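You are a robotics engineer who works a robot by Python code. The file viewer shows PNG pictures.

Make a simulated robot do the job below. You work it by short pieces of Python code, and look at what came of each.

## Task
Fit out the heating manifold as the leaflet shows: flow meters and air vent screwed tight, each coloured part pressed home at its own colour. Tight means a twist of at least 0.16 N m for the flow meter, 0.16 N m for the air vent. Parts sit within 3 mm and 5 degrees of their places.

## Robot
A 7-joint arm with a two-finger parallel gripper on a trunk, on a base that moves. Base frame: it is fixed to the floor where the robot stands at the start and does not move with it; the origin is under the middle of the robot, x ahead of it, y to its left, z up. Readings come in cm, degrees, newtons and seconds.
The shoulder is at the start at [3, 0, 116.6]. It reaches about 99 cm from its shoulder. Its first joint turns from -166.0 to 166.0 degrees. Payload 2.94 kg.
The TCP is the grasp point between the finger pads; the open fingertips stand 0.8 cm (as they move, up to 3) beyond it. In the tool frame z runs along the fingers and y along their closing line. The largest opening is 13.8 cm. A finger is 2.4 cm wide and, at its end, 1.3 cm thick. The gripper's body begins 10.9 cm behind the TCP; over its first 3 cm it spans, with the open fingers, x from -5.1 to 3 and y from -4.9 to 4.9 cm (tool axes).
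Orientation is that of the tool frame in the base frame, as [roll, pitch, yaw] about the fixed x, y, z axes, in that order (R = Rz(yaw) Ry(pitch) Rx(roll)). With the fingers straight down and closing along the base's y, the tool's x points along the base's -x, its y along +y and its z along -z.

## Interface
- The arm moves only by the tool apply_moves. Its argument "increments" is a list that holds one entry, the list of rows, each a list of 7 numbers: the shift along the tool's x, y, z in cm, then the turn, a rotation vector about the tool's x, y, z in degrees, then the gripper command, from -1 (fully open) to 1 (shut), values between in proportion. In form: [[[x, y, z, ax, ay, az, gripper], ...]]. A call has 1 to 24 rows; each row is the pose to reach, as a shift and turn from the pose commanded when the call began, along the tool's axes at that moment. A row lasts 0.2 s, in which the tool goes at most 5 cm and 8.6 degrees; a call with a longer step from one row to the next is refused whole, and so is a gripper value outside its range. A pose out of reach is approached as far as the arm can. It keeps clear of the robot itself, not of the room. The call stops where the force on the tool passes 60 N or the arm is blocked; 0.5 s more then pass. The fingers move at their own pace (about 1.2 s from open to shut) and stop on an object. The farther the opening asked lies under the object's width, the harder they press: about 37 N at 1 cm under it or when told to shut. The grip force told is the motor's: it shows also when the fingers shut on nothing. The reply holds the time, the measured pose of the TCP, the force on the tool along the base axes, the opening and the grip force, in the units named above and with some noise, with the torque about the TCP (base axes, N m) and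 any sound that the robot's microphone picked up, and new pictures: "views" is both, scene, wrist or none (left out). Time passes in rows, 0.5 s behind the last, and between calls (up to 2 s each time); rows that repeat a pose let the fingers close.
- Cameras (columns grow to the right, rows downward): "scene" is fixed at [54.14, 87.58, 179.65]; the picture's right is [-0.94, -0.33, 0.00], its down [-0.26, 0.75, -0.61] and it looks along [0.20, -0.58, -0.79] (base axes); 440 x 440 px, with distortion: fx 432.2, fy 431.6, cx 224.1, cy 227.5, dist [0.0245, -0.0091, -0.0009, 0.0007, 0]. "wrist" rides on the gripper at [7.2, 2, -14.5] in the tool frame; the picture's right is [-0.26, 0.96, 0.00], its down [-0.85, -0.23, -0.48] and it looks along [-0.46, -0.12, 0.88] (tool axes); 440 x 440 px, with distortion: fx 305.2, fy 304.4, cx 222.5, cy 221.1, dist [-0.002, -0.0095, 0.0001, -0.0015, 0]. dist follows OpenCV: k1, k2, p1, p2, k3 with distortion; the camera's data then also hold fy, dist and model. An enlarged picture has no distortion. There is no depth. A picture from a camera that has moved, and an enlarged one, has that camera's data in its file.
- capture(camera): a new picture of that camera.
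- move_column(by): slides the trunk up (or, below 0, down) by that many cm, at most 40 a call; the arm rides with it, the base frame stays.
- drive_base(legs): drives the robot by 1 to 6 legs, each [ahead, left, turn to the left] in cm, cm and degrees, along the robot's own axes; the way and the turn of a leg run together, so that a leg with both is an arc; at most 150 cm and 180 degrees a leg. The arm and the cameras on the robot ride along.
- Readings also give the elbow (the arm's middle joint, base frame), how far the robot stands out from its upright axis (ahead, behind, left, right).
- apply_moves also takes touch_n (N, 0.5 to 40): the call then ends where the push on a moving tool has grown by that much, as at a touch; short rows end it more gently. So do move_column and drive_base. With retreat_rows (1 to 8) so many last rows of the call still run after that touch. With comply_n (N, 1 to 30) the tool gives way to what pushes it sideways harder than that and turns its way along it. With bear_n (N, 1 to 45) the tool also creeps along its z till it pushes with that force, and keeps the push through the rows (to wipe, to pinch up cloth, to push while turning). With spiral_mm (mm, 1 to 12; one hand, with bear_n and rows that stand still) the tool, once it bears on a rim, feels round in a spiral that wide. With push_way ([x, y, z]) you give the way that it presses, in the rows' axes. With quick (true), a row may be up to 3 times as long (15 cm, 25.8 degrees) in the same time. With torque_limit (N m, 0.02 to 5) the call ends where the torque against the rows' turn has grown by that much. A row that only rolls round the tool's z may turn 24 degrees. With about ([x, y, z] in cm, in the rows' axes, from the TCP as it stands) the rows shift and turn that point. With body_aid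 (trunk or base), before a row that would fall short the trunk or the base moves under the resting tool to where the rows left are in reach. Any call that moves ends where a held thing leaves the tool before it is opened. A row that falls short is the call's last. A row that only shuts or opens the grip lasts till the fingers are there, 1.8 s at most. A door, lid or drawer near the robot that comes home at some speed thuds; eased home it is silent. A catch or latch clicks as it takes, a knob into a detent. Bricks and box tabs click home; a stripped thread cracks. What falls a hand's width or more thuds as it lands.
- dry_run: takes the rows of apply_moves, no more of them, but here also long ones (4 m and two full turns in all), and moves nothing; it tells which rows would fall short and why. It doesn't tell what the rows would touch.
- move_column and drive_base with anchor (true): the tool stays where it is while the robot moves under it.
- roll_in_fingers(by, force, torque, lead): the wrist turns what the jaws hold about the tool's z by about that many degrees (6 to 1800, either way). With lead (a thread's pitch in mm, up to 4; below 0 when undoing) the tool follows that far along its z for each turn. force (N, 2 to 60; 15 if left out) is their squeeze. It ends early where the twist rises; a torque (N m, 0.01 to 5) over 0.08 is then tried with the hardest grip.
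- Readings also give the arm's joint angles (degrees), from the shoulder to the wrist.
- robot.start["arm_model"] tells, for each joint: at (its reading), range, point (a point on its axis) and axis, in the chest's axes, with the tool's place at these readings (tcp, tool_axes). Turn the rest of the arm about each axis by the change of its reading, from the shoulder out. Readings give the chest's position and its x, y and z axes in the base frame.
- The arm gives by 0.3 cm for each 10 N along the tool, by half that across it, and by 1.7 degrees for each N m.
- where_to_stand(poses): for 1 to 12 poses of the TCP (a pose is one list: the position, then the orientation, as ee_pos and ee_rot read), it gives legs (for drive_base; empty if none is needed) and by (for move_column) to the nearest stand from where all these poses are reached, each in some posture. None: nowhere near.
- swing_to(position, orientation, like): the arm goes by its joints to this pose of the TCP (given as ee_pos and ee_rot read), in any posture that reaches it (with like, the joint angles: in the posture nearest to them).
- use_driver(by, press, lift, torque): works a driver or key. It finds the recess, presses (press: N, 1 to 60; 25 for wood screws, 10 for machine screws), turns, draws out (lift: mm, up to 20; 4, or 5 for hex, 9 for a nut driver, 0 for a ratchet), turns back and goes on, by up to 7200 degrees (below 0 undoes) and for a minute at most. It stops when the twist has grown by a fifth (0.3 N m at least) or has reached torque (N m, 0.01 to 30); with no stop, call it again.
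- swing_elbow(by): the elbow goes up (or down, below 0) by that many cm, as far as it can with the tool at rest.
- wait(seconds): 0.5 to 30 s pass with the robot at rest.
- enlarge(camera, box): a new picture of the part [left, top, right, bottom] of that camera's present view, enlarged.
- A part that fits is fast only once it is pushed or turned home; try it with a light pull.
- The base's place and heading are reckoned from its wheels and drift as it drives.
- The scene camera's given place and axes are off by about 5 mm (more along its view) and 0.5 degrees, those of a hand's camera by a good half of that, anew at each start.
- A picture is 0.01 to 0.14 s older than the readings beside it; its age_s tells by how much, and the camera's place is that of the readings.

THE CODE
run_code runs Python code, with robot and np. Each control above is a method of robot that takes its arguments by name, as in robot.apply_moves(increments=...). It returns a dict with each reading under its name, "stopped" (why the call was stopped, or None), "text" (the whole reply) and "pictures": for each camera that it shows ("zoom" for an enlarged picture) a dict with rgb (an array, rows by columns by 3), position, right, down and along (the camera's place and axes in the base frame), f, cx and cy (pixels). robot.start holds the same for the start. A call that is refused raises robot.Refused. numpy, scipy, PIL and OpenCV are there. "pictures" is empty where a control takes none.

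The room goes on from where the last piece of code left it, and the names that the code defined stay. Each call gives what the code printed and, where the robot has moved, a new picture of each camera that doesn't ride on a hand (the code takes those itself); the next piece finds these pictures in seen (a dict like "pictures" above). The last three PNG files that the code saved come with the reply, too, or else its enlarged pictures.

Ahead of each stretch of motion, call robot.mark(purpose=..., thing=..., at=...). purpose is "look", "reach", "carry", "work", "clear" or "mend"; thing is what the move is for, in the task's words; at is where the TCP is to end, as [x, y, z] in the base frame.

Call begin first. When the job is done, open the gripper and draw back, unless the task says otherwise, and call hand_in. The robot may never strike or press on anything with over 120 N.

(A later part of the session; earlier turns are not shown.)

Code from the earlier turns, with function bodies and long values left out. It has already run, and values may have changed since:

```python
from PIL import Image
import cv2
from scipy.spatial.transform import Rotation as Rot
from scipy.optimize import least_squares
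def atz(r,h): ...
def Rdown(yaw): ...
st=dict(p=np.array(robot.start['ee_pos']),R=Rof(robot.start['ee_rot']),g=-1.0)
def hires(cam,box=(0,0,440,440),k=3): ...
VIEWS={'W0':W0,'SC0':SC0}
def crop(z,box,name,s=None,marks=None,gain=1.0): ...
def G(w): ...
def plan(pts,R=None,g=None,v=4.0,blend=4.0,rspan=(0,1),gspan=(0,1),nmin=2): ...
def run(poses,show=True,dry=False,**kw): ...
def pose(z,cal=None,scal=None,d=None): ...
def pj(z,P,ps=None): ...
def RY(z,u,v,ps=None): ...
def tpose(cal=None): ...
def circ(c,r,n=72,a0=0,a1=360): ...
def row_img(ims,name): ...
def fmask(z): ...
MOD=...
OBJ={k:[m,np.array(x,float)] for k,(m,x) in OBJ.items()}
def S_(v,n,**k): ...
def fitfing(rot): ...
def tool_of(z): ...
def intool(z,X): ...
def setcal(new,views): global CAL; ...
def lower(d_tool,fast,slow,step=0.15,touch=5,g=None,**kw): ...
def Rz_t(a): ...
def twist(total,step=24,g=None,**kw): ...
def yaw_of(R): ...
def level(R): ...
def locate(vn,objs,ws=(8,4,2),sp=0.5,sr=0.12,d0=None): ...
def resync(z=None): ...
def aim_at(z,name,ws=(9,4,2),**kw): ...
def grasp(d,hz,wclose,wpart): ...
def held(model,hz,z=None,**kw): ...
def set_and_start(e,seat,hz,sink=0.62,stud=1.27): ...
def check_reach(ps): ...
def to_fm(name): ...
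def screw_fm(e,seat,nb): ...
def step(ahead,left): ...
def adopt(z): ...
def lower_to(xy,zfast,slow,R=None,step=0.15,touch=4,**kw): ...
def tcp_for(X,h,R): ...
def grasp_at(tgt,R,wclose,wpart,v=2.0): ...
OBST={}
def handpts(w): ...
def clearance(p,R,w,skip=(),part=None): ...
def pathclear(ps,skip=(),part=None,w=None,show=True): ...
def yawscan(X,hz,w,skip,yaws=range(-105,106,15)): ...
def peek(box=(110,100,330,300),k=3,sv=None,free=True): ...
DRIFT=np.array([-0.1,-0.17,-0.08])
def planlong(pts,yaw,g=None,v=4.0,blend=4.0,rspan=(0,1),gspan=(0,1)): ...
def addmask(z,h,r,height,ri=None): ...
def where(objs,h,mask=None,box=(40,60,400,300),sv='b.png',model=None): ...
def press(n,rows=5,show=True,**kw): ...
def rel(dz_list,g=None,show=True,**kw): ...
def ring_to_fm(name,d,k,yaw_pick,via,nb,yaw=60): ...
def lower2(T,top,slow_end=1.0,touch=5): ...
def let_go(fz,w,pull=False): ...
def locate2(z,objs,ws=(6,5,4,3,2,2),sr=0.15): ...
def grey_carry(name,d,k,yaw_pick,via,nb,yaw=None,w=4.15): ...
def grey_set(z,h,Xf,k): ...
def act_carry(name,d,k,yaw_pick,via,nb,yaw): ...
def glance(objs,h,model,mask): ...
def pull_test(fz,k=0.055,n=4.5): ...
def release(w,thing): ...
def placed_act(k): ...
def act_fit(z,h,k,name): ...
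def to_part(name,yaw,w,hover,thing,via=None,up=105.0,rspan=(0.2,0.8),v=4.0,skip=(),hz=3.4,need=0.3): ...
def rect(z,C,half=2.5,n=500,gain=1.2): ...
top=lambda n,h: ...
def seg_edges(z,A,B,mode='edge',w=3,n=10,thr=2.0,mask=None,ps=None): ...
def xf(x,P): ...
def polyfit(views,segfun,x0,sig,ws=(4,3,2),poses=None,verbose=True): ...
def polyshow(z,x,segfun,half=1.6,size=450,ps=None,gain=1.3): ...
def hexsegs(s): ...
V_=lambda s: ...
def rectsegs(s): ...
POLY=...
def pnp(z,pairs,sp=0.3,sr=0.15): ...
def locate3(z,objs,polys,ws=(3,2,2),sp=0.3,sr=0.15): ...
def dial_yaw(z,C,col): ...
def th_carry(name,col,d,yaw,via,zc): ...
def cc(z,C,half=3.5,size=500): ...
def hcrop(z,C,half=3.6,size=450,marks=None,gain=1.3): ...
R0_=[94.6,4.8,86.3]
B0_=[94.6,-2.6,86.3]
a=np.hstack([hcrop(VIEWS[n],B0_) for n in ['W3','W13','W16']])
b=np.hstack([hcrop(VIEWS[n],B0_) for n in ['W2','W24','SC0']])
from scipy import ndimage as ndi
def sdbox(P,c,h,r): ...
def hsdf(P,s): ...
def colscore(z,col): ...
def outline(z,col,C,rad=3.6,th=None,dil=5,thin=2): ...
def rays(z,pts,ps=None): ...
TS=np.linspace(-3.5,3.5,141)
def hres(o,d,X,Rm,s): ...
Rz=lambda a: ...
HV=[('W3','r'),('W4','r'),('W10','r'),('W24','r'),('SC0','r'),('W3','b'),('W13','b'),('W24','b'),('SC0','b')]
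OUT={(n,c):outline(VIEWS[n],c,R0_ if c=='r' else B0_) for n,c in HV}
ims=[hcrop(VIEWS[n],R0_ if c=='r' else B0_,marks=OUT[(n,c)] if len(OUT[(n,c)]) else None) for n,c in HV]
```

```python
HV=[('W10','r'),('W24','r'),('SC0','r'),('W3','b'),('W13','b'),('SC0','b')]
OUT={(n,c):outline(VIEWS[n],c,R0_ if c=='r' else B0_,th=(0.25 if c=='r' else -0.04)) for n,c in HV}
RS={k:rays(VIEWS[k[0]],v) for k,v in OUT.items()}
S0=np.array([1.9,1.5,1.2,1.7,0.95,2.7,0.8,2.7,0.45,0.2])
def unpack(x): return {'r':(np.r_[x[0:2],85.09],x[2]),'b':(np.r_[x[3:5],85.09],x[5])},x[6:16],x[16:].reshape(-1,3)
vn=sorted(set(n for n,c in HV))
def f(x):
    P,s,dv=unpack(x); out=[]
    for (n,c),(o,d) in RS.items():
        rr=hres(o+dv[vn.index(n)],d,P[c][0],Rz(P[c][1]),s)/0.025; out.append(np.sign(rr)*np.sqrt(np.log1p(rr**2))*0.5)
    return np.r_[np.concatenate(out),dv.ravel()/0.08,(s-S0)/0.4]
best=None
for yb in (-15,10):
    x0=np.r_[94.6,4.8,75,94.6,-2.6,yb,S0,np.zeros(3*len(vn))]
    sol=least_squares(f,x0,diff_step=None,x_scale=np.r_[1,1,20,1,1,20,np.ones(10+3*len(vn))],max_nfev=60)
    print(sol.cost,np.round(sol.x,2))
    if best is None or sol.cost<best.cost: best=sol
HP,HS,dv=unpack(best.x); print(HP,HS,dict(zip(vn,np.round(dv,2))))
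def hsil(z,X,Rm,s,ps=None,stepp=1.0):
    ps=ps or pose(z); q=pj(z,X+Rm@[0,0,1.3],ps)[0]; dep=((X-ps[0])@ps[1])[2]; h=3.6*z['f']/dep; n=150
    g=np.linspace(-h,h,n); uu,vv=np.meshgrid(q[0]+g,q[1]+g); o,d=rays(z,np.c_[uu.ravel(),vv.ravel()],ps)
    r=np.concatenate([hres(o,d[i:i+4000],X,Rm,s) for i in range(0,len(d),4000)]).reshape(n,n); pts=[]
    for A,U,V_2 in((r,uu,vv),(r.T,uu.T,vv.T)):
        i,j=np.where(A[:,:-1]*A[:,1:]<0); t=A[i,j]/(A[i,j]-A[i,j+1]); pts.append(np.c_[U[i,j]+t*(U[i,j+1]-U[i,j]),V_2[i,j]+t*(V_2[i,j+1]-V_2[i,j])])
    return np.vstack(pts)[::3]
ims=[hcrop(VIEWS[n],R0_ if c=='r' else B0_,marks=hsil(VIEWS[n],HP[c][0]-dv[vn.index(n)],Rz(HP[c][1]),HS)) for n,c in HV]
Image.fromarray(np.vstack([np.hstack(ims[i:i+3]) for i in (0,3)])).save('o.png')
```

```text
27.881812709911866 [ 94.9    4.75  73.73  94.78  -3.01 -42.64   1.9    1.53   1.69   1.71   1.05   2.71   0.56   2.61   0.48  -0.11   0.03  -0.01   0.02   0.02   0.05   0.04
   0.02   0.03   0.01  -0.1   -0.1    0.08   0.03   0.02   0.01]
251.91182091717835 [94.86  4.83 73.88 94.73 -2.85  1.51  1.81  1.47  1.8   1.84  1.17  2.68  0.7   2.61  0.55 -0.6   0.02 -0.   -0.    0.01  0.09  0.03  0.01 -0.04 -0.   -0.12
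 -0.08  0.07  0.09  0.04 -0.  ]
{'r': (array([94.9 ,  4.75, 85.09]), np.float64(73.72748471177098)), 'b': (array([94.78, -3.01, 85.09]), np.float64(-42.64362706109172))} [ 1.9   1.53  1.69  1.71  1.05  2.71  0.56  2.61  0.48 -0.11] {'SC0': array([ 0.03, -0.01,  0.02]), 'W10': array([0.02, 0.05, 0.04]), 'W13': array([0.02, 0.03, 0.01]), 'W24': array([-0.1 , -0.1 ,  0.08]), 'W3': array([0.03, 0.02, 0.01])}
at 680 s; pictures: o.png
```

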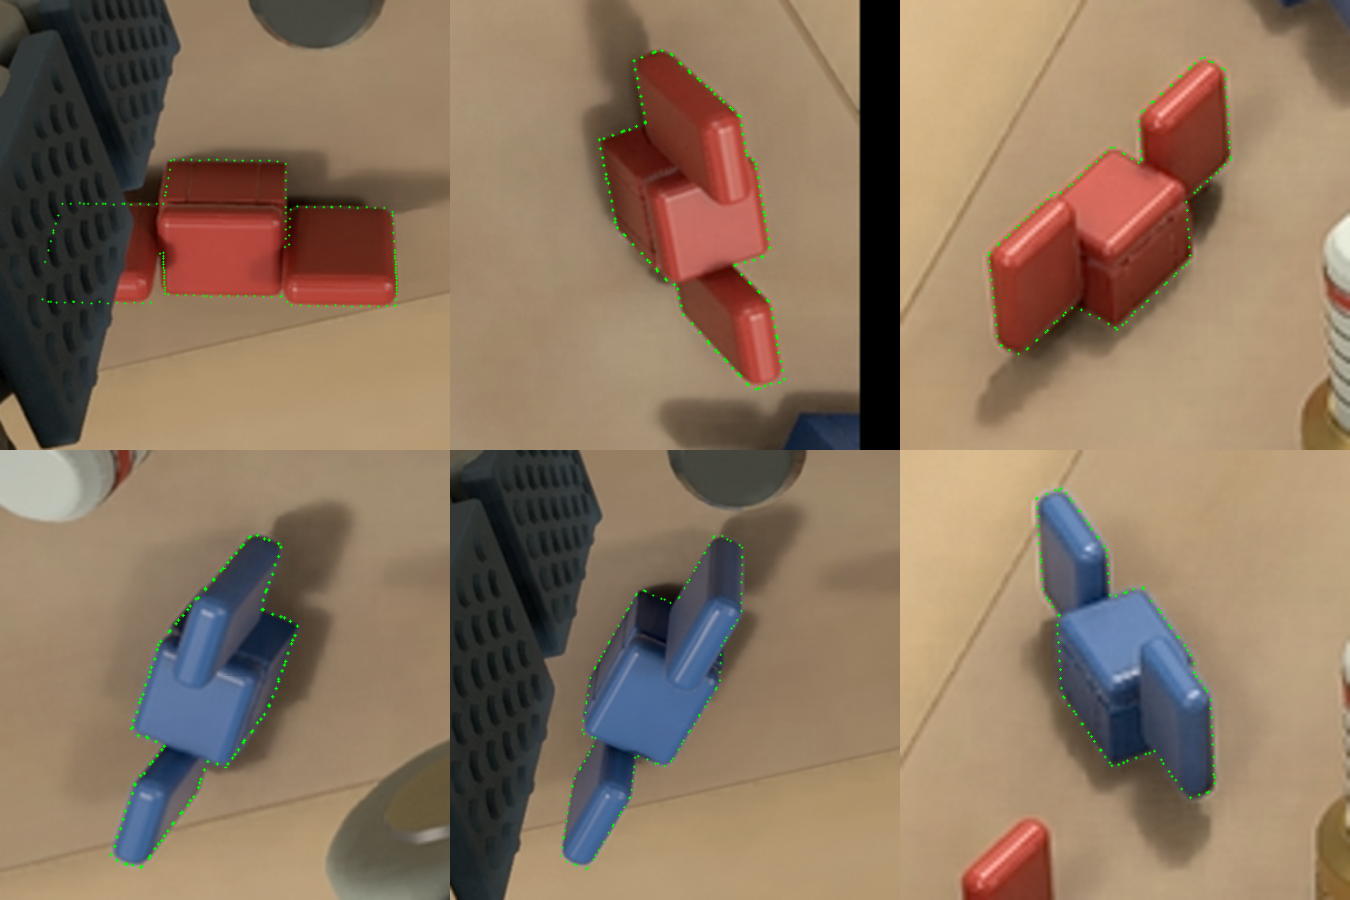

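```python
S0=np.array([1.9,1.55,1.35,1.8,0.97,2.75,0.55,2.7,0.5,0.2]); SG=np.array([.3,.3,.03,.3,.1,.3,.3,.3,.2,.03])
def f(x):
    P,s,dv=unpack(x); out=[]
    for (n,c),(o,d) in RS.items():
        rr=hres(o+dv[vn.index(n)],d,P[c][0],Rz(P[c][1]),s)/0.025; out.append(np.sign(rr)*np.sqrt(np.log1p(rr**2))*0.5)
    return np.r_[np.concatenate(out),dv.ravel()/0.08,(s-S0)/SG]
x0=best.x.copy(); x0[6:16]=S0
sol=least_squares(f,x0,x_scale=np.r_[1,1,20,1,1,20,np.ones(10+3*len(vn))],max_nfev=60); print(sol.cost)
HP,HS,dv=unpack(sol.x); print(HP,HS,dict(zip(vn,np.round(dv,2))))
ims=[hcrop(VIEWS[n],R0_ if c=='r' else B0_,marks=hsil(VIEWS[n],HP[c][0]-dv[vn.index(n)],Rz(HP[c][1]),HS)) for n,c in HV]
Image.fromarray(np.vstack([np.hstack(ims[i:i+3]) for i in (0,3)])).save('o.png')
zs=hires('scene',(0,0,440,440),3); Image.fromarray(zs['rgb']).save('sc.png'); print(zs['rgb'].shape)
```

```text
24.79350821566146
{'r': (array([94.92,  4.72, 85.09]), np.float64(73.51882060495196)), 'b': (array([94.79, -3.04, 85.09]), np.float64(-42.68023865105388))} [1.94 1.56 1.35 1.72 1.01 2.76 0.45 2.62 0.55 0.21] {'SC0': array([ 0.03, -0.01,  0.  ]), 'W10': array([0.03, 0.05, 0.03]), 'W13': array([0.  , 0.01, 0.01]), 'W24': array([-0.09, -0.09,  0.09]), 'W3': array([0.02, 0.03, 0.02])}
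(1315, 1315, 3)
at 680 s; pictures: o.png, sc.png
```

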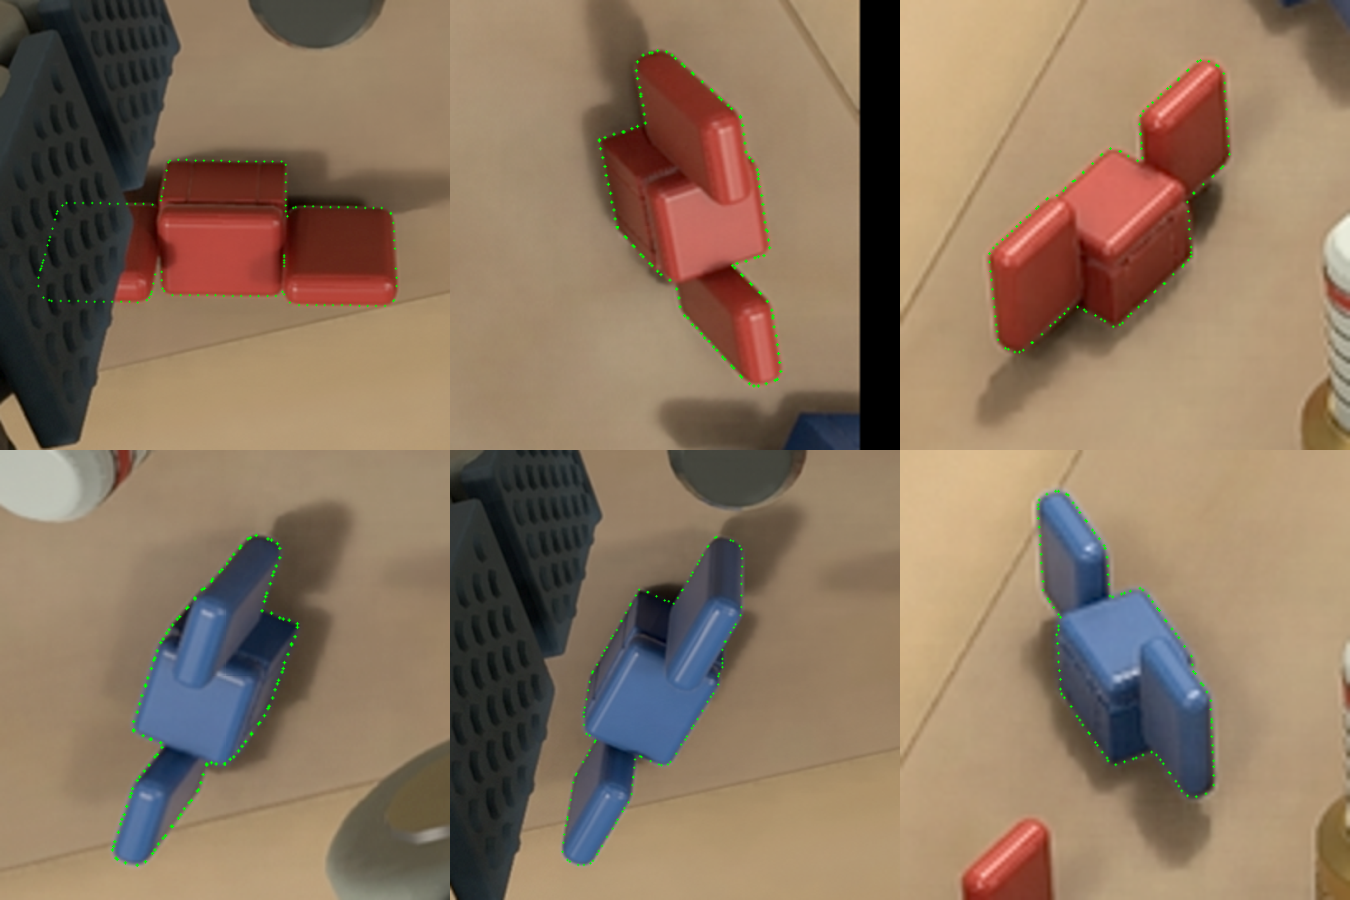

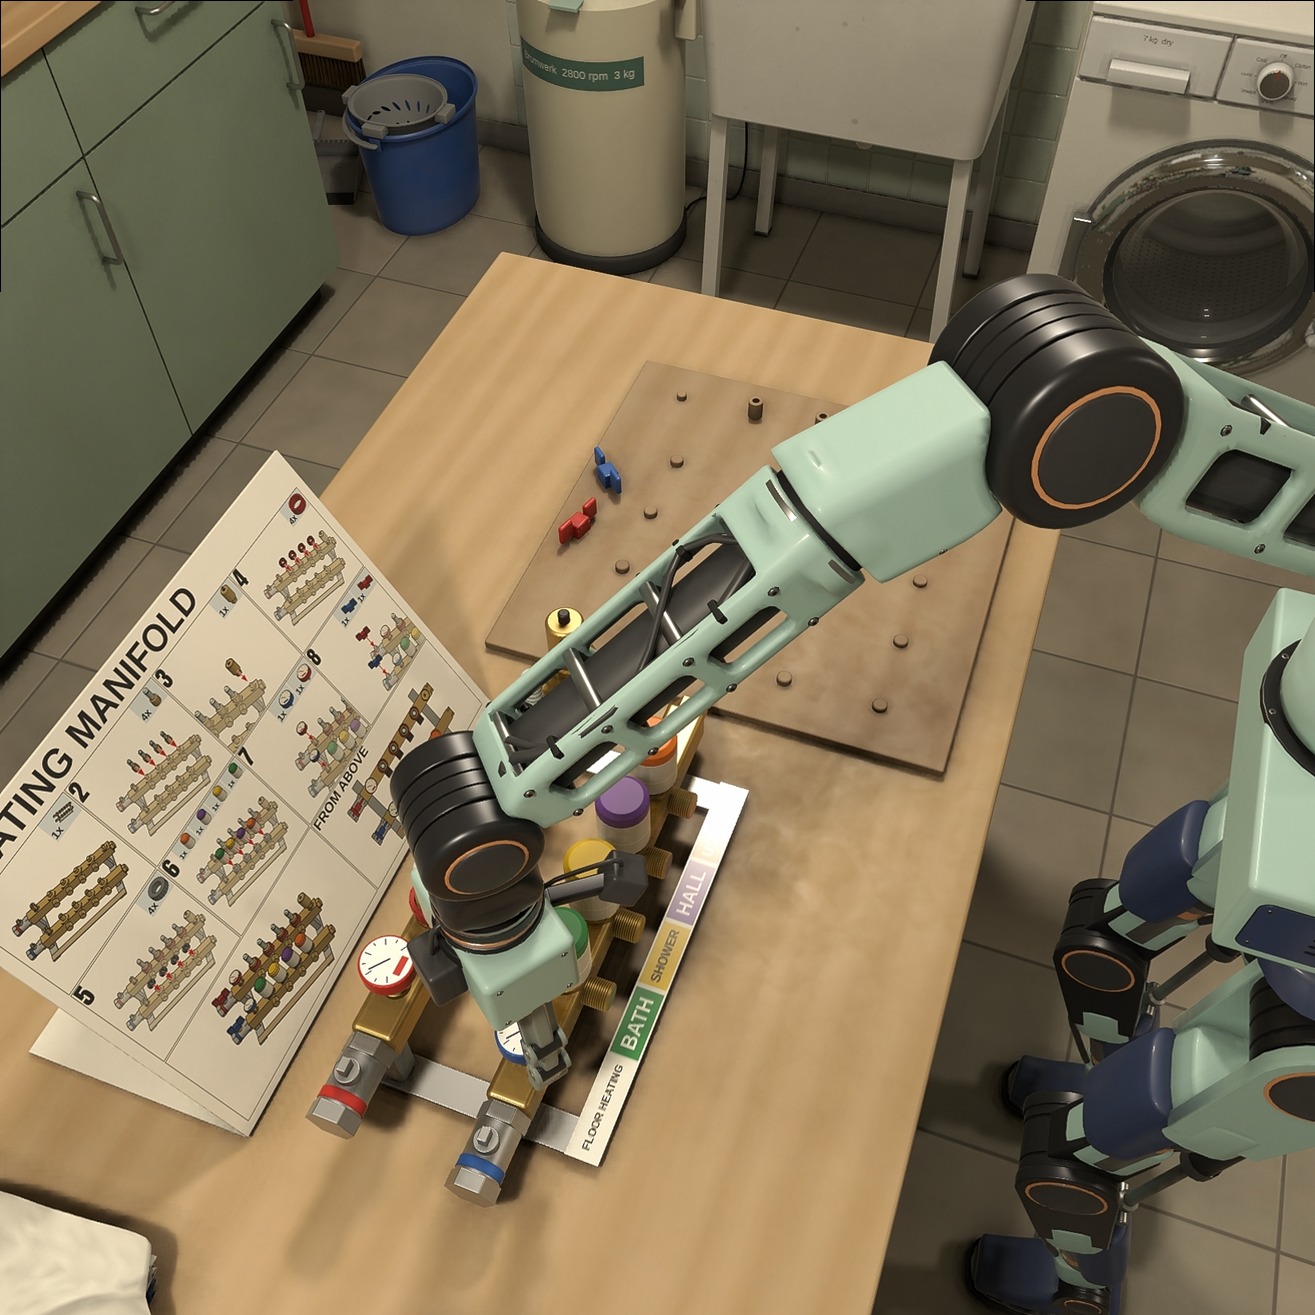

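```python
for c,nm in(('r','hR'),('b','hB')):
    X,a=HP[c]; OBST[nm]=(X[0],X[1],1.0,85,86.85)
    for k,dd in enumerate((-2.45,-1.9,-1.3,1.3,1.9,2.45)):
        P=X+Rz(a)@[dd,0,0]; OBST[nm+'w%d'%k]=(P[0],P[1],0.33,85,87.75)
XB,aB=HP['b']; XR,aR=HP['r']; yB=aB+180
hov=np.array([XB[0]-0.3,XB[1]+6,94.5])
p0=st['pc']
ps=planlong([[p0[0],p0[1],103.0],[79.5,22,103.0],hov+[0,0,2.5],hov],yB,g=G(4.0),v=4.0,blend=4.0,rspan=(0.17,0.95),gspan=(0.3,0.6))
for p,R,g in ps: print(np.round(p,1),round(yaw_of(R)),round((1-g)*6.9,1))
pathclear(ps,skip=('THB','pb')); pathclear(ps[4:]); print(check_reach(ps))
print(st['r']['text'][:1500])
```

```text
[76.6 57.8 95.3] 54 5.2
[76.6 57.8 96.4] 54 5.2
[76.6 57.8 98.2] 54 5.2
[ 76.6  57.5 100.8] 54 5.2
[ 76.8  55.1 102.9] 55 5.2
[ 77.1  51.3 103. ] 57 5.2
[ 77.4  47.4 103. ] 61 5.2
[ 77.8  43.5 103. ] 66 5.0
[ 78.1  39.6 103. ] 72 4.8
[ 78.4  35.8 103. ] 78 4.7
[ 78.7  31.9 103. ] 84 4.5
[ 79.  28. 103.] 90 4.3
[ 79.5  24.1 102.9] 97 4.1
[ 80.8  20.5 102.5] 103 4.0
[ 83.1  17.5 101.6] 109 4.0
[ 85.4  14.5 100.6] 115 4.0
[87.7 11.5 99.7] 121 4.0
[90.1  8.6 98.8] 127 4.0
[92.   6.1 98. ] 131 4.0
[93.5  4.2 97.1] 135 4.0
[94.4  3.1 95.9] 137 4.0
[94.5  3.  94.9] 137 4.0
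[94.5  3.  94.5] 137 4.0
rows 23 least clearance 1.91 to A1 at row 0
rows 19 least clearance 1.10 to THB at row 0
True
t: 679.6
ee_pos: [76.53, 57.86, 94.85]
ee_rot: [-179.8, -0.5, -125.8]
ft_force: [-0.1, -0.4, 0.4]
mean force: [0.07, -0.27, -0.32]
ft_torque: [0.04, 0.03, -0.01]
width: 5.15
gripper_force: 0.1
joint angles: [-28.9, 54.5, 12.0, 72.5, -12.4, 54.6, -10.4]
elbow: [54.01, 37.95, 139.76]
joints allow a turn about the tool's z of: [220.0, -180.0]
trunk travel left (down, up): [-43.6, 1.7]
robot x, y, heading: [24.39, 22.05, 0.4]
stands out: [58.2, 28.3, 41.1, 28.3]
chest position: [24.19, 22.06, 121.67]
chest axes: [[1.0, 0.0065, 0.0], [-0.0065, 1.0, 0.0], [0.0, 0.0, 1.0]]
at 680 s; pictures: scene
```

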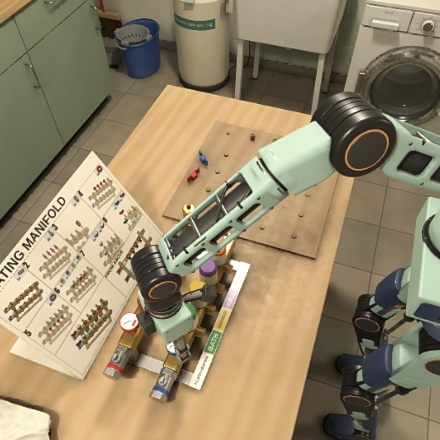

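```python
robot.mark(purpose='reach',thing='blue handle',at=[XB[0],XB[1],88.45])
r=run(ps)
if not r['stopped']:
    r=step(0.3,-6)
    z=peek((20,20,440,320),3,'w.png'); print(z['name'],st['pc'],yaw_of(st['Rc']))
```

```text
t 684.5 pos [94.45, 3.22, 94.93] rot [179.5, 0.0, -42.5] F [0.1, -0.2, -0.7] T [0.0, 0.01, 0.01] w 3.98 gf 0.1 | stop: None {"joints allow a turn about the tool's z of": [330.0, -30.0]}
   cam-based pose [94.41  3.32 94.91] tilt/yaw [  0.46  -0.11 137.63] ('meas-cmd', array([-0.08,  0.36,  0.41]), array([-0.27,  0.4 ,  0.31]))
t 686.0 pos [94.75, -2.7, 95.04] rot [179.5, -0.1, -42.6] F [0.5, 0.0, 0.5] T [0.0, -0.03, -0.02] w 3.98 gf 0.0 | stop: None {}
base [24.86, 15.82, 0.4] [24.62, 15.96, 121.55]
   cam-based pose [94.92 -2.71 94.91] tilt/yaw [  0.37   0.09 137.62] ('meas-cmd', array([ 0.43, -5.68,  0.41]), array([-0.34,  0.18,  0.3 ]))
W69 (902, 1259, 3) cam in tool [  7.34   1.86 -14.36] rot [-28.42  -0.12 105.03] spread [0. 0. 0.]
W69 [94.92 -2.71 94.91] 137.61786172973305
at 686 s; pictures: scene, w.png
```

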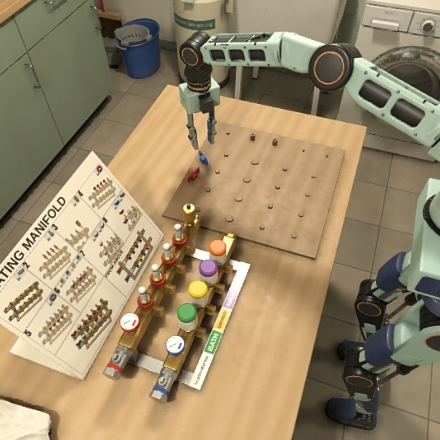

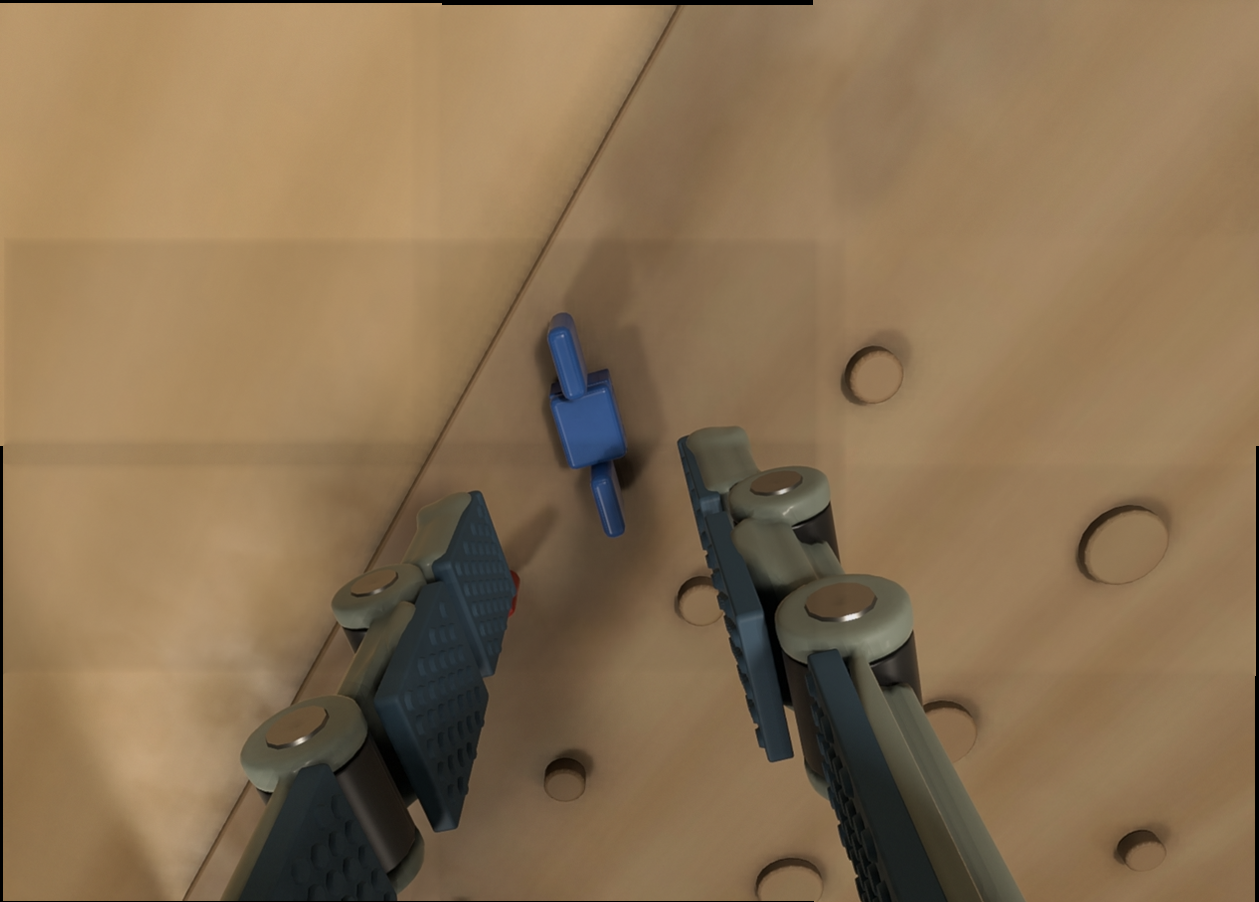

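```python
def hfit(z,col,X0,a0,sz=0.15,tilt=None,th=None,name='o.png',rad=3.6,pts=None,ps=None,show=True):
    pts=outline(z,col,np.array(X0)+[0,0,1.3],rad=rad,th=th if th is not None else (0.25 if col=='r' else -0.04),thin=1) if pts is None else pts
    o,d=rays(z,pts,ps)
    RR=lambda x:Rot.from_rotvec([x[4],x[5],0],degrees=True).as_matrix()@Rz(x[3])
    def f(x,sc):
        rr=hres(o,d,x[:3],RR(x),HS)/sc
        return np.r_[np.sign(rr)*np.sqrt(np.log1p(rr**2))*0.35,(x[2]-X0[2])/sz,x[4:6]/(tilt or 0.05)]
    x=np.r_[X0,a0,0,0]
    for sc in(0.3,0.08,0.025): x=least_squares(f,x,args=(sc,),x_scale=[1,1,1,20,20,20]).x
    rr=hres(o,d,x[:3],RR(x),HS); print('hfit',np.round(x,3),len(rr),'med %.3f'%np.median(np.abs(rr)))
    if show: row_img([hcrop(z,x[:3]+[0,0,1.3],size=650,marks=pts),hcrop(z,x[:3]+[0,0,1.3],size=650,marks=hsil(z,x[:3],RR(x),HS,ps))],name)
    return x,RR(x)
z['d'][:3]+=DRIFT
x,Rh=hfit(z,'b',XB,yB); p,R=tool_of(z); print('tool',p,yaw_of(R),'handle in tool',intool(z,x[:3]))
x2,_=hfit(z,'b',XB,yB,sz=3,show=False); print(intool(z,x2[:3]))
```

```text
hfit [ 95.09  -3.04  84.92 137.59   0.01  -0.01] 513 med 0.011
tool [94.82 -2.88 94.83] 137.61786172973302 handle in tool [ 0.29 -0.14  9.9 ]
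hfit [ 95.08  -3.01  84.84 137.59   0.01  -0.01] 513 med 0.013
[ 0.26 -0.15  9.99]
at 686 s; pictures: o.png
```

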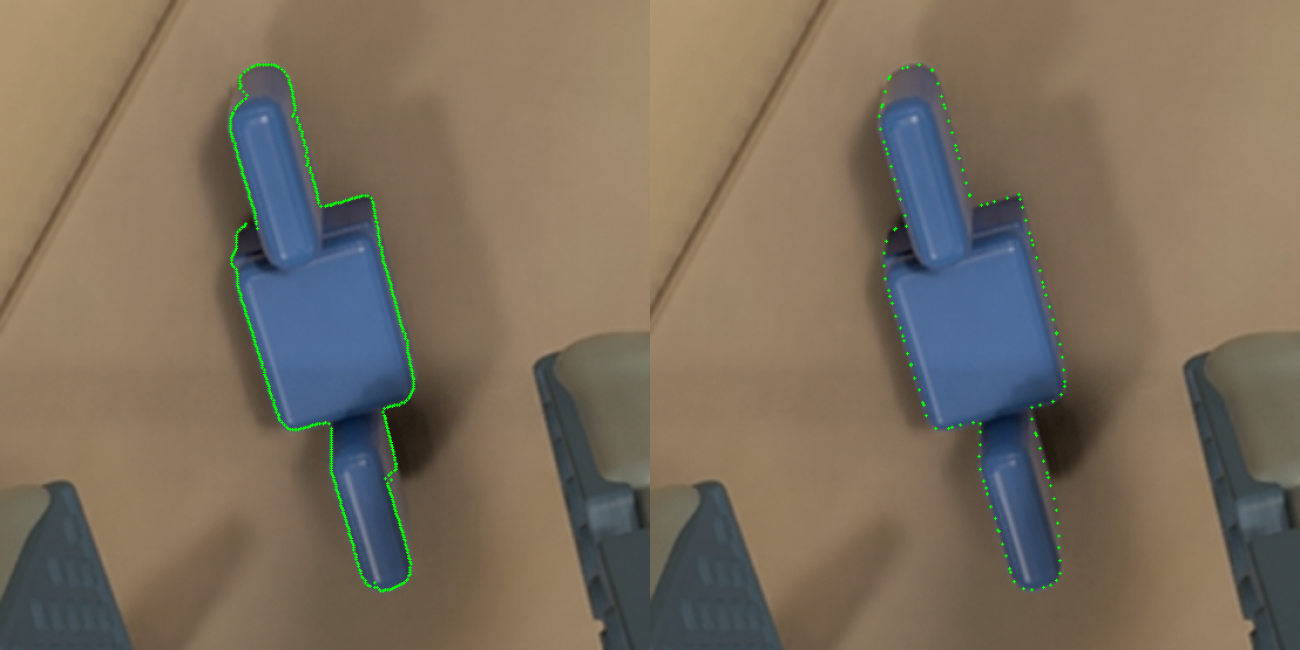

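```python
Ps=[atz(RY(z,u,v),85.58) for u,v in((877,374),(703,600),(565,783))]; print(np.round(Ps,2))
row_img([rect(z,P,1.3,400) for P in Ps],'o.png')
zs=VIEWS['SC0']
print({k:(v[0],np.round(v[1],2)) for k,v in OBJ.items()})
```

```text
[[89.35 -8.03 85.58]
 [89.32 -0.17 85.58]
 [89.21  7.85 85.58]]
{'rr1': ('red', array([95.57, 18.4 , 85.09])), 'g1': ('grey', array([68.77,  4.51, 85.08])), 'g2': ('grey', array([65.42, -0.68, 85.08])), 'g3': ('grey', array([60.03, -4.17, 85.09])), 'rr2': ('red', array([ 68.69, -16.32,  85.07])), 'rr3': ('red', array([63.14, 10.94, 85.09])), 'rth': ('th', array([ 75.98, -18.05,  85.09])), 'bth': ('th', array([ 83.48, -18.03,  85.09])), 'green': ('act', array([79.6 ,  4.56, 85.07])), 'yellow': ('act', array([73.92,  2.64, 85.09])), 'orange': ('act', array([72.97, -5.97, 85.09])), 'purple': ('act', array([ 61.8 , -13.21,  85.1 ])), 'vseat': ('vseat', array([86.19, 26.65, 93.59])), 'rr4': ('red', array([56.75, 14.89, 85.09])), 'g4': ('grey', array([ 63.12, -19.42,  85.08])), 'f4': ('fseat', array([86.29, 33.12, 93.47])), 'f3': ('fseat', array([86.37, 39.11, 93.46])), 'f2': ('fseat', array([86.44, 45.12, 93.47])), 'f1': ('fseat', array([86.5 , 51.12, 93.48])), 'a4': ('aseat', array([76.28, 33.24, 89.94])), 'a3': ('aseat', array([76.35, 39.23, 89.94])), 'a2': ('aseat', array([76.43, 45.22, 89.94])), 'a1': ('aseat', array([76.5 , 51.23, 89.94])), 'F4': ('fm', array([86.29, 33.12, 93.5 ])), 'F3': ('fm', array([86.37, 39.11, 93.49])), 'F2': ('fm', array([86.44, 45.12, 93.5 ])), 'F1': ('fm', array([86.5 , 51.12, 93.51])), 'V': ('vent', array([86.19, 26.65, 93.59])), 'A1': ('act', array([76.5 , 51.23, 91.04])), 'A2': ('act', array([76.43, 45.22, 91.04])), 'A3': ('act', array([76.35, 39.23, 91.04])), 'A4': ('act', array([76.28, 33.24, 91.04])), 'T1':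 ('fm2', array([86.5 , 51.12, 93.51])), 'T2': ('fm2', array([86.44, 45.12, 93.5 ])), 'T3': ('fm2', array([86.37, 39.11, 93.49])), 'T4': ('fm2', array([86.29, 33.12, 93.5 ])), 'THR': ('th', array([86.59, 57.61, 93.7 ])), 'THB': ('th', array([76.59, 57.73, 90.18]))}
at 686 s; pictures: o.png
```

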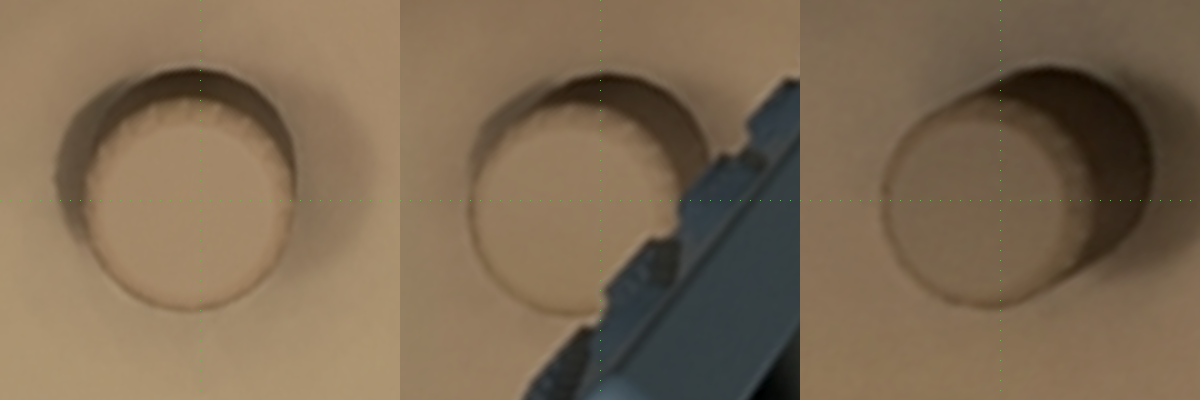

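```python
adopt(z); st['g']=G(4.0)
tg=np.array([x[0],x[1],84.95+3.35]); Rg=Rdown(x[3])
ps=plan([[tg[0],tg[1],(tg[2]+st['pc'][2])/2],tg],Rg,v=2.0,nmin=3,blend=1.5,rspan=(0,0.6)); print(check_reach(ps))
robot.mark(purpose='reach',thing='blue handle',at=list(tg))
r=grasp_at(tg,Rg,0.3,1.6)
z=peek((110,100,330,300),4,'w.png'); print(z['name'])
```

```text
True
t 688.2 pos [95.01, -2.83, 88.52] rot [180.0, -0.1, -42.5] F [0.6, 0.3, 1.8] T [0.0, -0.03, -0.01] w 1.6 gf 36.2 | stop: None {'mean force': [-0.05, -0.01, 0.61], "joints allow a turn about the tool's z of": [330.0, -30.0]}
   cam-based pose [95.02 -2.84 88.45] tilt/yaw [ -0.     0.06 137.64] ('meas-cmd', array([-0.07,  0.2 ,  0.15]), array([-0.04, -0.05,  0.05]))
W70 (800, 879, 3) cam in tool [  7.23   1.94 -14.43] rot [-28.42   0.01 105.11] spread [0. 0. 0.]
W70
at 688 s; pictures: scene, w.png
```

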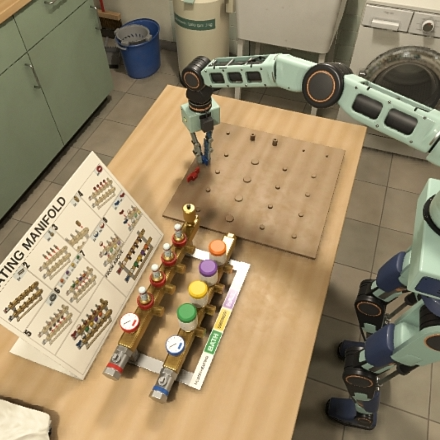

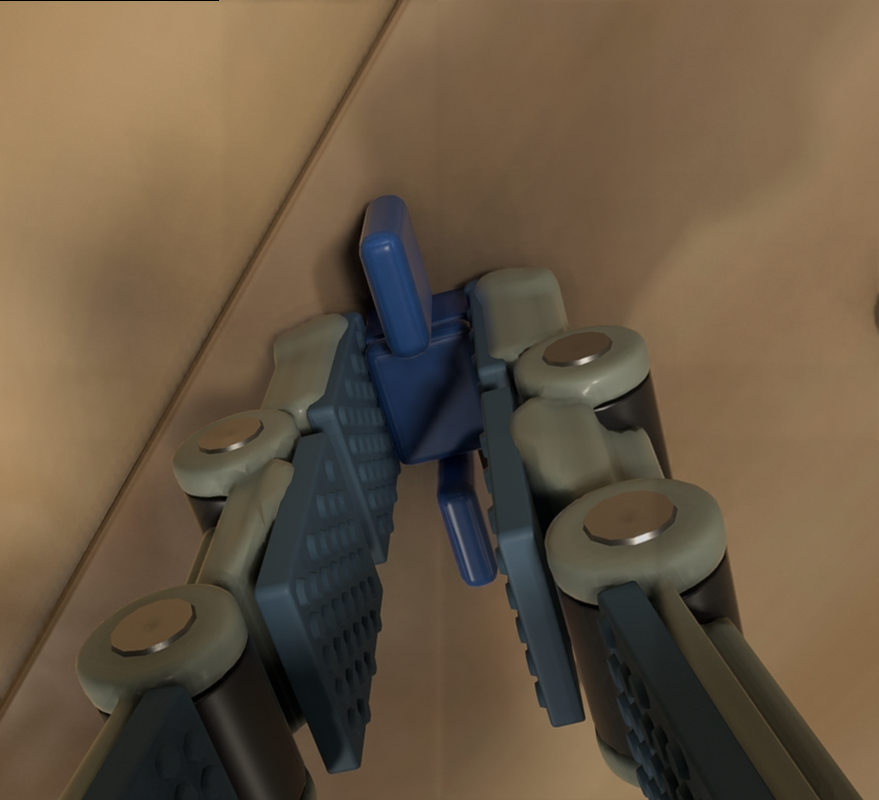

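```python
def hheld(z,col,hz=3.35,sz=0.12,tilt=0.05,show=True):
    t,Rtc=tpose(); R0=Rdown(0); ps=(R0@t,R0@Rtc)
    p,R=tool_of(z); pts=outline(z,col,p+R@[0,0,hz-1.3],rad=3.6,th=(0.25 if col=='r' else -0.02),thin=1)
    x,Rm=hfit(z,col,np.array([0,0,-hz]),0,sz=sz,tilt=tilt,pts=pts,ps=ps,show=False)
    h=R0.T@x[:3]; print('in tool',np.round(h,3),'yaw rel %.2f'%x[3],'tilt',np.round(x[4:6],2))
    if show:
        C=p+R@(h-[0,0,1.3]); row_img([hcrop(z,C,size=650,marks=pts,gain=1.6),hcrop(z,C,size=650,marks=hsil(z,x[:3],Rm,HS,ps),gain=1.6)],'o.png')
    return h,x[3],x[4:6]
hB,ayB,tl=hheld(z,'b')
hheld(z,'b',sz=1,tilt=3,show=False)
```

```text
hfit [-0.03  0.03 -3.3   0.03  0.01  0.  ] 388 med 0.010
in tool [0.03 0.03 3.3 ] yaw rel 0.02 tilt [0.01 0.  ]
hfit [-0.02  0.05 -3.34  0.12  0.95  0.52] 388 med 0.003
in tool [0.02 0.05 3.34] yaw rel 0.12 tilt [0.95 0.52]
at 688 s; pictures: o.png
```

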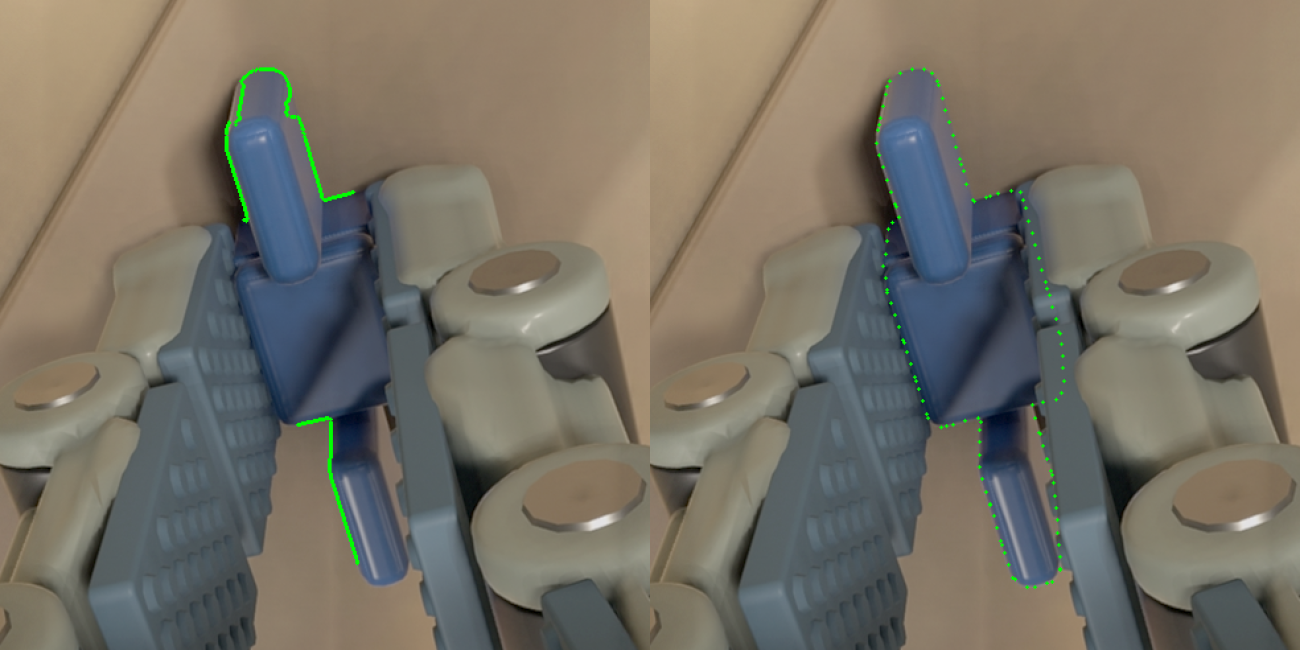

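```python
SB=POLY['sb'][0][:3]; SR=POLY['sr'][0][:3]; Rp=Rdown(89.3-ayB)
hov=tcp_for(SB+[0,0,3.6],hB,Rp); p0=st['pc']
ps=planlong([[p0[0],p0[1],96.0],[78.5,22,102.3],[76.7,58.5,102.3],hov+[0,0,1.5],hov],89.3-ayB,v=4.5,blend=4.0,rspan=(0.15,0.8))
for p,R,g in ps: print(np.round(p,1),round(yaw_of(R)),end=' | ')
c=pathclear(ps,skip=[n for n in OBST if n.startswith('hB')],part=(2.8,3.3,0.7),w=1.6); ok=check_reach(ps); print(ok)
if ok and c>1:
    robot.mark(purpose='carry',thing='blue handle',at=list(tcp_for(SB-[0,0,1.1],hB,Rp)))
    r=run(ps); z=peek((20,20,440,320),3,'w.png'); print(z['name'])
```

```text
[95.1 -3.  88.7] 138 | [95.1 -3.  89.9] 138 | [95.1 -3.  91.9] 138 | [94.8 -2.6 94.6] 138 | [93.2 -0.2 96.7] 136 | [90.9  3.3 97.6] 134 | [88.5  6.9 98.5] 131 | [86.2 10.4 99.4] 127 | [ 83.8  14.  100.3] 123 | [ 81.4  17.6 101.2] 119 | [ 79.3  21.4 102. ] 115 | [ 78.3  25.6 102.3] 111 | [ 78.1  30.  102.3] 107 | [ 77.9  34.4 102.3] 103 | [ 77.7  38.8 102.3] 99 | [ 77.5  43.2 102.3] 95 | [ 77.2  47.6 102.3] 92 | [ 77.   52.  102.3] 90 | [ 76.8  56.3 102.2] 89 | [ 76.7  59.8 101.6] 89 | [ 76.7  62.4 100.6] 89 | [76.7 64.1 99.5] 89 | [76.7 64.7 98.5] 89 | [76.7 64.7 98.1] 89 | rows 24 least clearance 2.41 to hRw0 at row 0
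True
t 693.4 pos [76.62, 64.91, 98.22] rot [179.9, -0.1, -90.9] F [-1.0, -0.6, -0.4] T [0.03, -0.04, 0.04] w 1.6 gf 37.3 | stop: None {"joints allow a turn about the tool's z of": [220.0, -140.0]}
   cam-based pose [76.75 64.77 98.18] tilt/yaw [ 0.08  0.05 89.15] ('meas-cmd', array([0.06, 0.09, 0.05]), array([-0.05,  0.08, -0.13]))
W71 (902, 1259, 3) cam in tool [  7.35   1.83 -14.45] rot [-28.43  -0.01 105.2 ] spread [0. 0. 0.]
W71
at 693 s; pictures: scene, w.png
```

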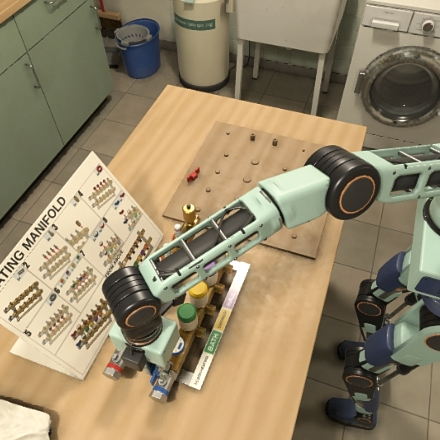

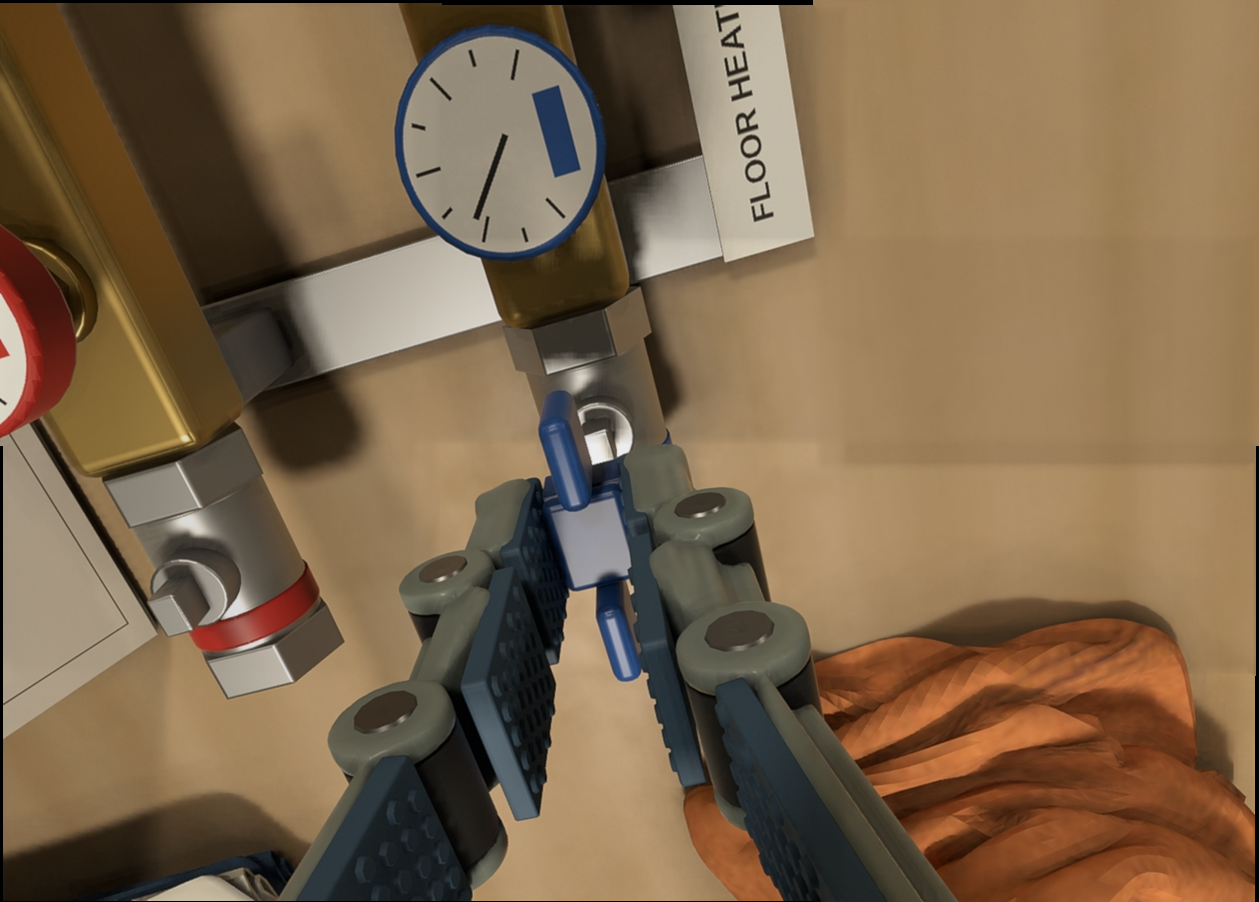

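```python
print(np.round(pj(z,np.array([SB,SR,[76.59,57.73,93.6]])),1))
pnp(z,[(SB,(599,447)),(SR,(170,614)),(np.array([76.59,57.73,93.6]),(502,139))])
p,R=locate3(z,'THB','sb sr')
hB,ayB,tl=hheld(z,'b',hz=3.3,show=False); hheld(z,'b',sz=1,tilt=3,show=False)
zz=peek((170,135,270,235),6); zz['d']=z['d'].copy()
o1,Rc1=pose(z); o2,Rc2=pose(zz); print('pose diff',o1-o2)
th=np.array([76.59,57.73,93.6])
row_img([polyshow(z,*POLY['sb'],size=450),polyshow(z,*POLY['sr'],size=450),hcrop(z,th,2.4,450,marks=pj(z,circ(th,2.0,40)))],'o.png')
Image.fromarray(zz['rgb']).save('w.png')
print('stem in tool',intool(z,SB))
```

```text
[[595.8 453.4]
 [164.  618.9]
 [494.6 151.6]]
pnp [ 0.14  0.04 -0.07  0.02  0.07 -0.09] [ 2.6  -0.67 -1.51 -1.18 -0.78  1.56]
  located d [ 0.17  0.02 -0.15 -0.01 -0.05 -0.11] tool [76.91 64.78 98.03] vs cmd [ 0.22  0.11 -0.11] yaw 89.04 {np.str_('THB'): (49, 0.82), np.str_('sb'): (16, 0.27), np.str_('sr'): (40, 0.56)}
hfit [-0.04  0.03 -3.27 -0.1   0.   -0.  ] 360 med 0.006
in tool [0.04 0.03 3.27] yaw rel -0.10 tilt [ 0. -0.]
hfit [-0.04  0.03 -3.27 -0.06  0.15 -0.26] 360 med 0.005
in tool [0.04 0.03 3.27] yaw rel -0.06 tilt [ 0.15 -0.26]
W72 (602, 602, 3) cam in tool [  7.35   1.83 -14.45] rot [-28.43  -0.01 105.2 ] spread [0. 0. 0.]
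pose diff [0. 0. 0.]
stem in tool [0.14 0.25 6.8 ]
at 693 s; pictures: o.png, w.png
```

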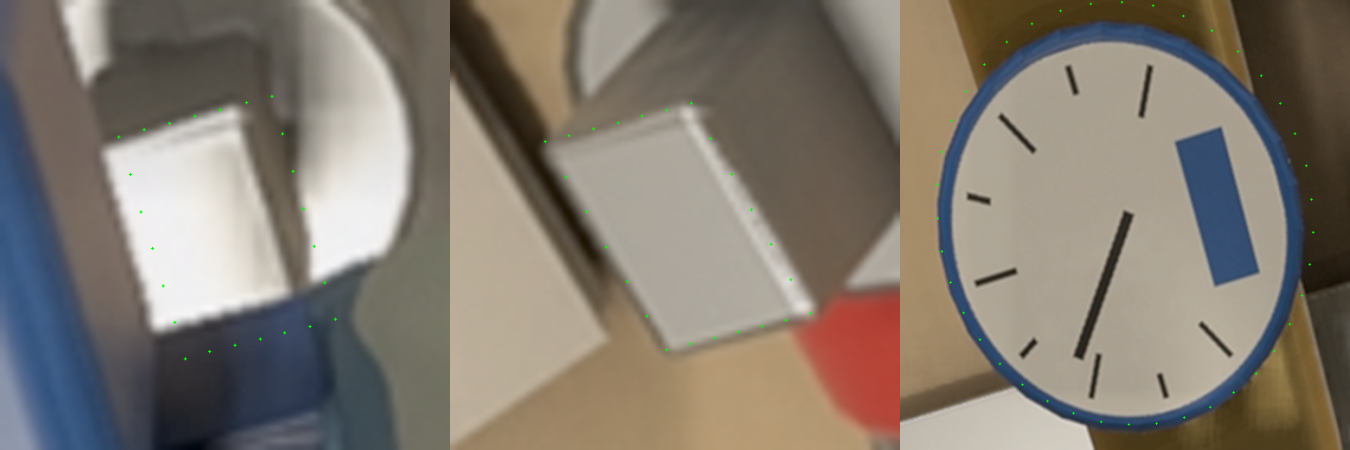

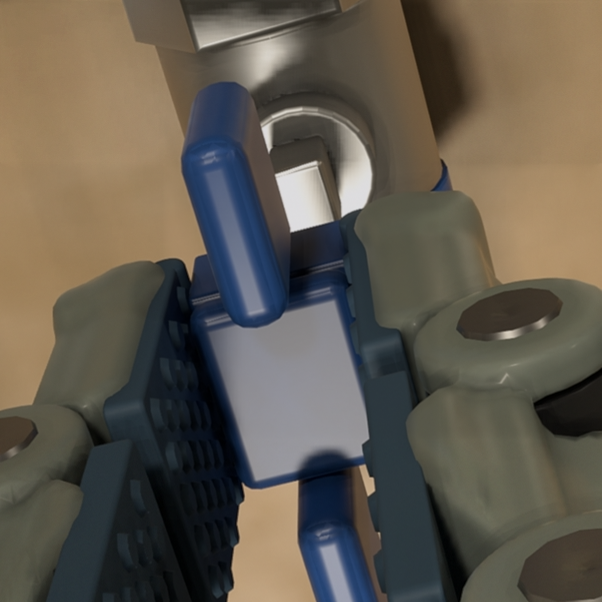

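```python
print(MOD['th'])
crop(zz,(240,80,390,240),'w.png',6)
def dial(z,C,rad=2.3):
    q=pj(z,C)[0]; g=cv2.GaussianBlur(z['rgb'].astype(np.float32),(0,0),0.7); out=[]
    for a in np.linspace(0,2*np.pi,90,endpoint=False):
        rr=np.linspace(1.55,2.05,51); Q=pj(z,C+rr[:,None]*[np.cos(a),np.sin(a),0])
        if Q.min()<3 or Q[:,0].max()>g.shape[1]-4 or Q[:,1].max()>g.shape[0]-4: continue
        v=ndi.map_coordinates(g[...,1],[Q[:,1],Q[:,0]],order=1); dv=-np.gradient(v); k=dv.argmax()
        if 2<k<48: 
            w=np.clip(dv[k-3:k+4],0,None); out.append((Q[k-3:k+4]*w[:,None]).sum(0)/w.sum())
    return np.array(out)
def circfit(z,pts,h):
    P=np.array([atz(RY(z,u,v),h) for u,v in pts]); s=least_squares(lambda x:np.linalg.norm(P[:,:2]-x[:2],axis=1)-x[2],np.r_[P[:,:2].mean(0),1.8],loss='cauchy',f_scale=0.015); return s.x,np.median(np.abs(s.fun))
dp=dial(z,th); print(circfit(z,dp,93.6))
Image.fromarray(hcrop(z,th,2.4,700,marks=dp)).save('o.png')
```

```text
{'face': [3.332457671932658, 1.8240861452161414, 'in', 'all'], 'o': [3.331274928314967, 1.8224958699602944, 'edge', (110, 180)], 'bot': [1.9765036730278027, 1.9639870933031136, 'edge', (0, 70)]}
(array([76.69, 57.83,  1.78]), np.float64(0.0013486438080111407))
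at 693 s; pictures: w.png, o.png
```

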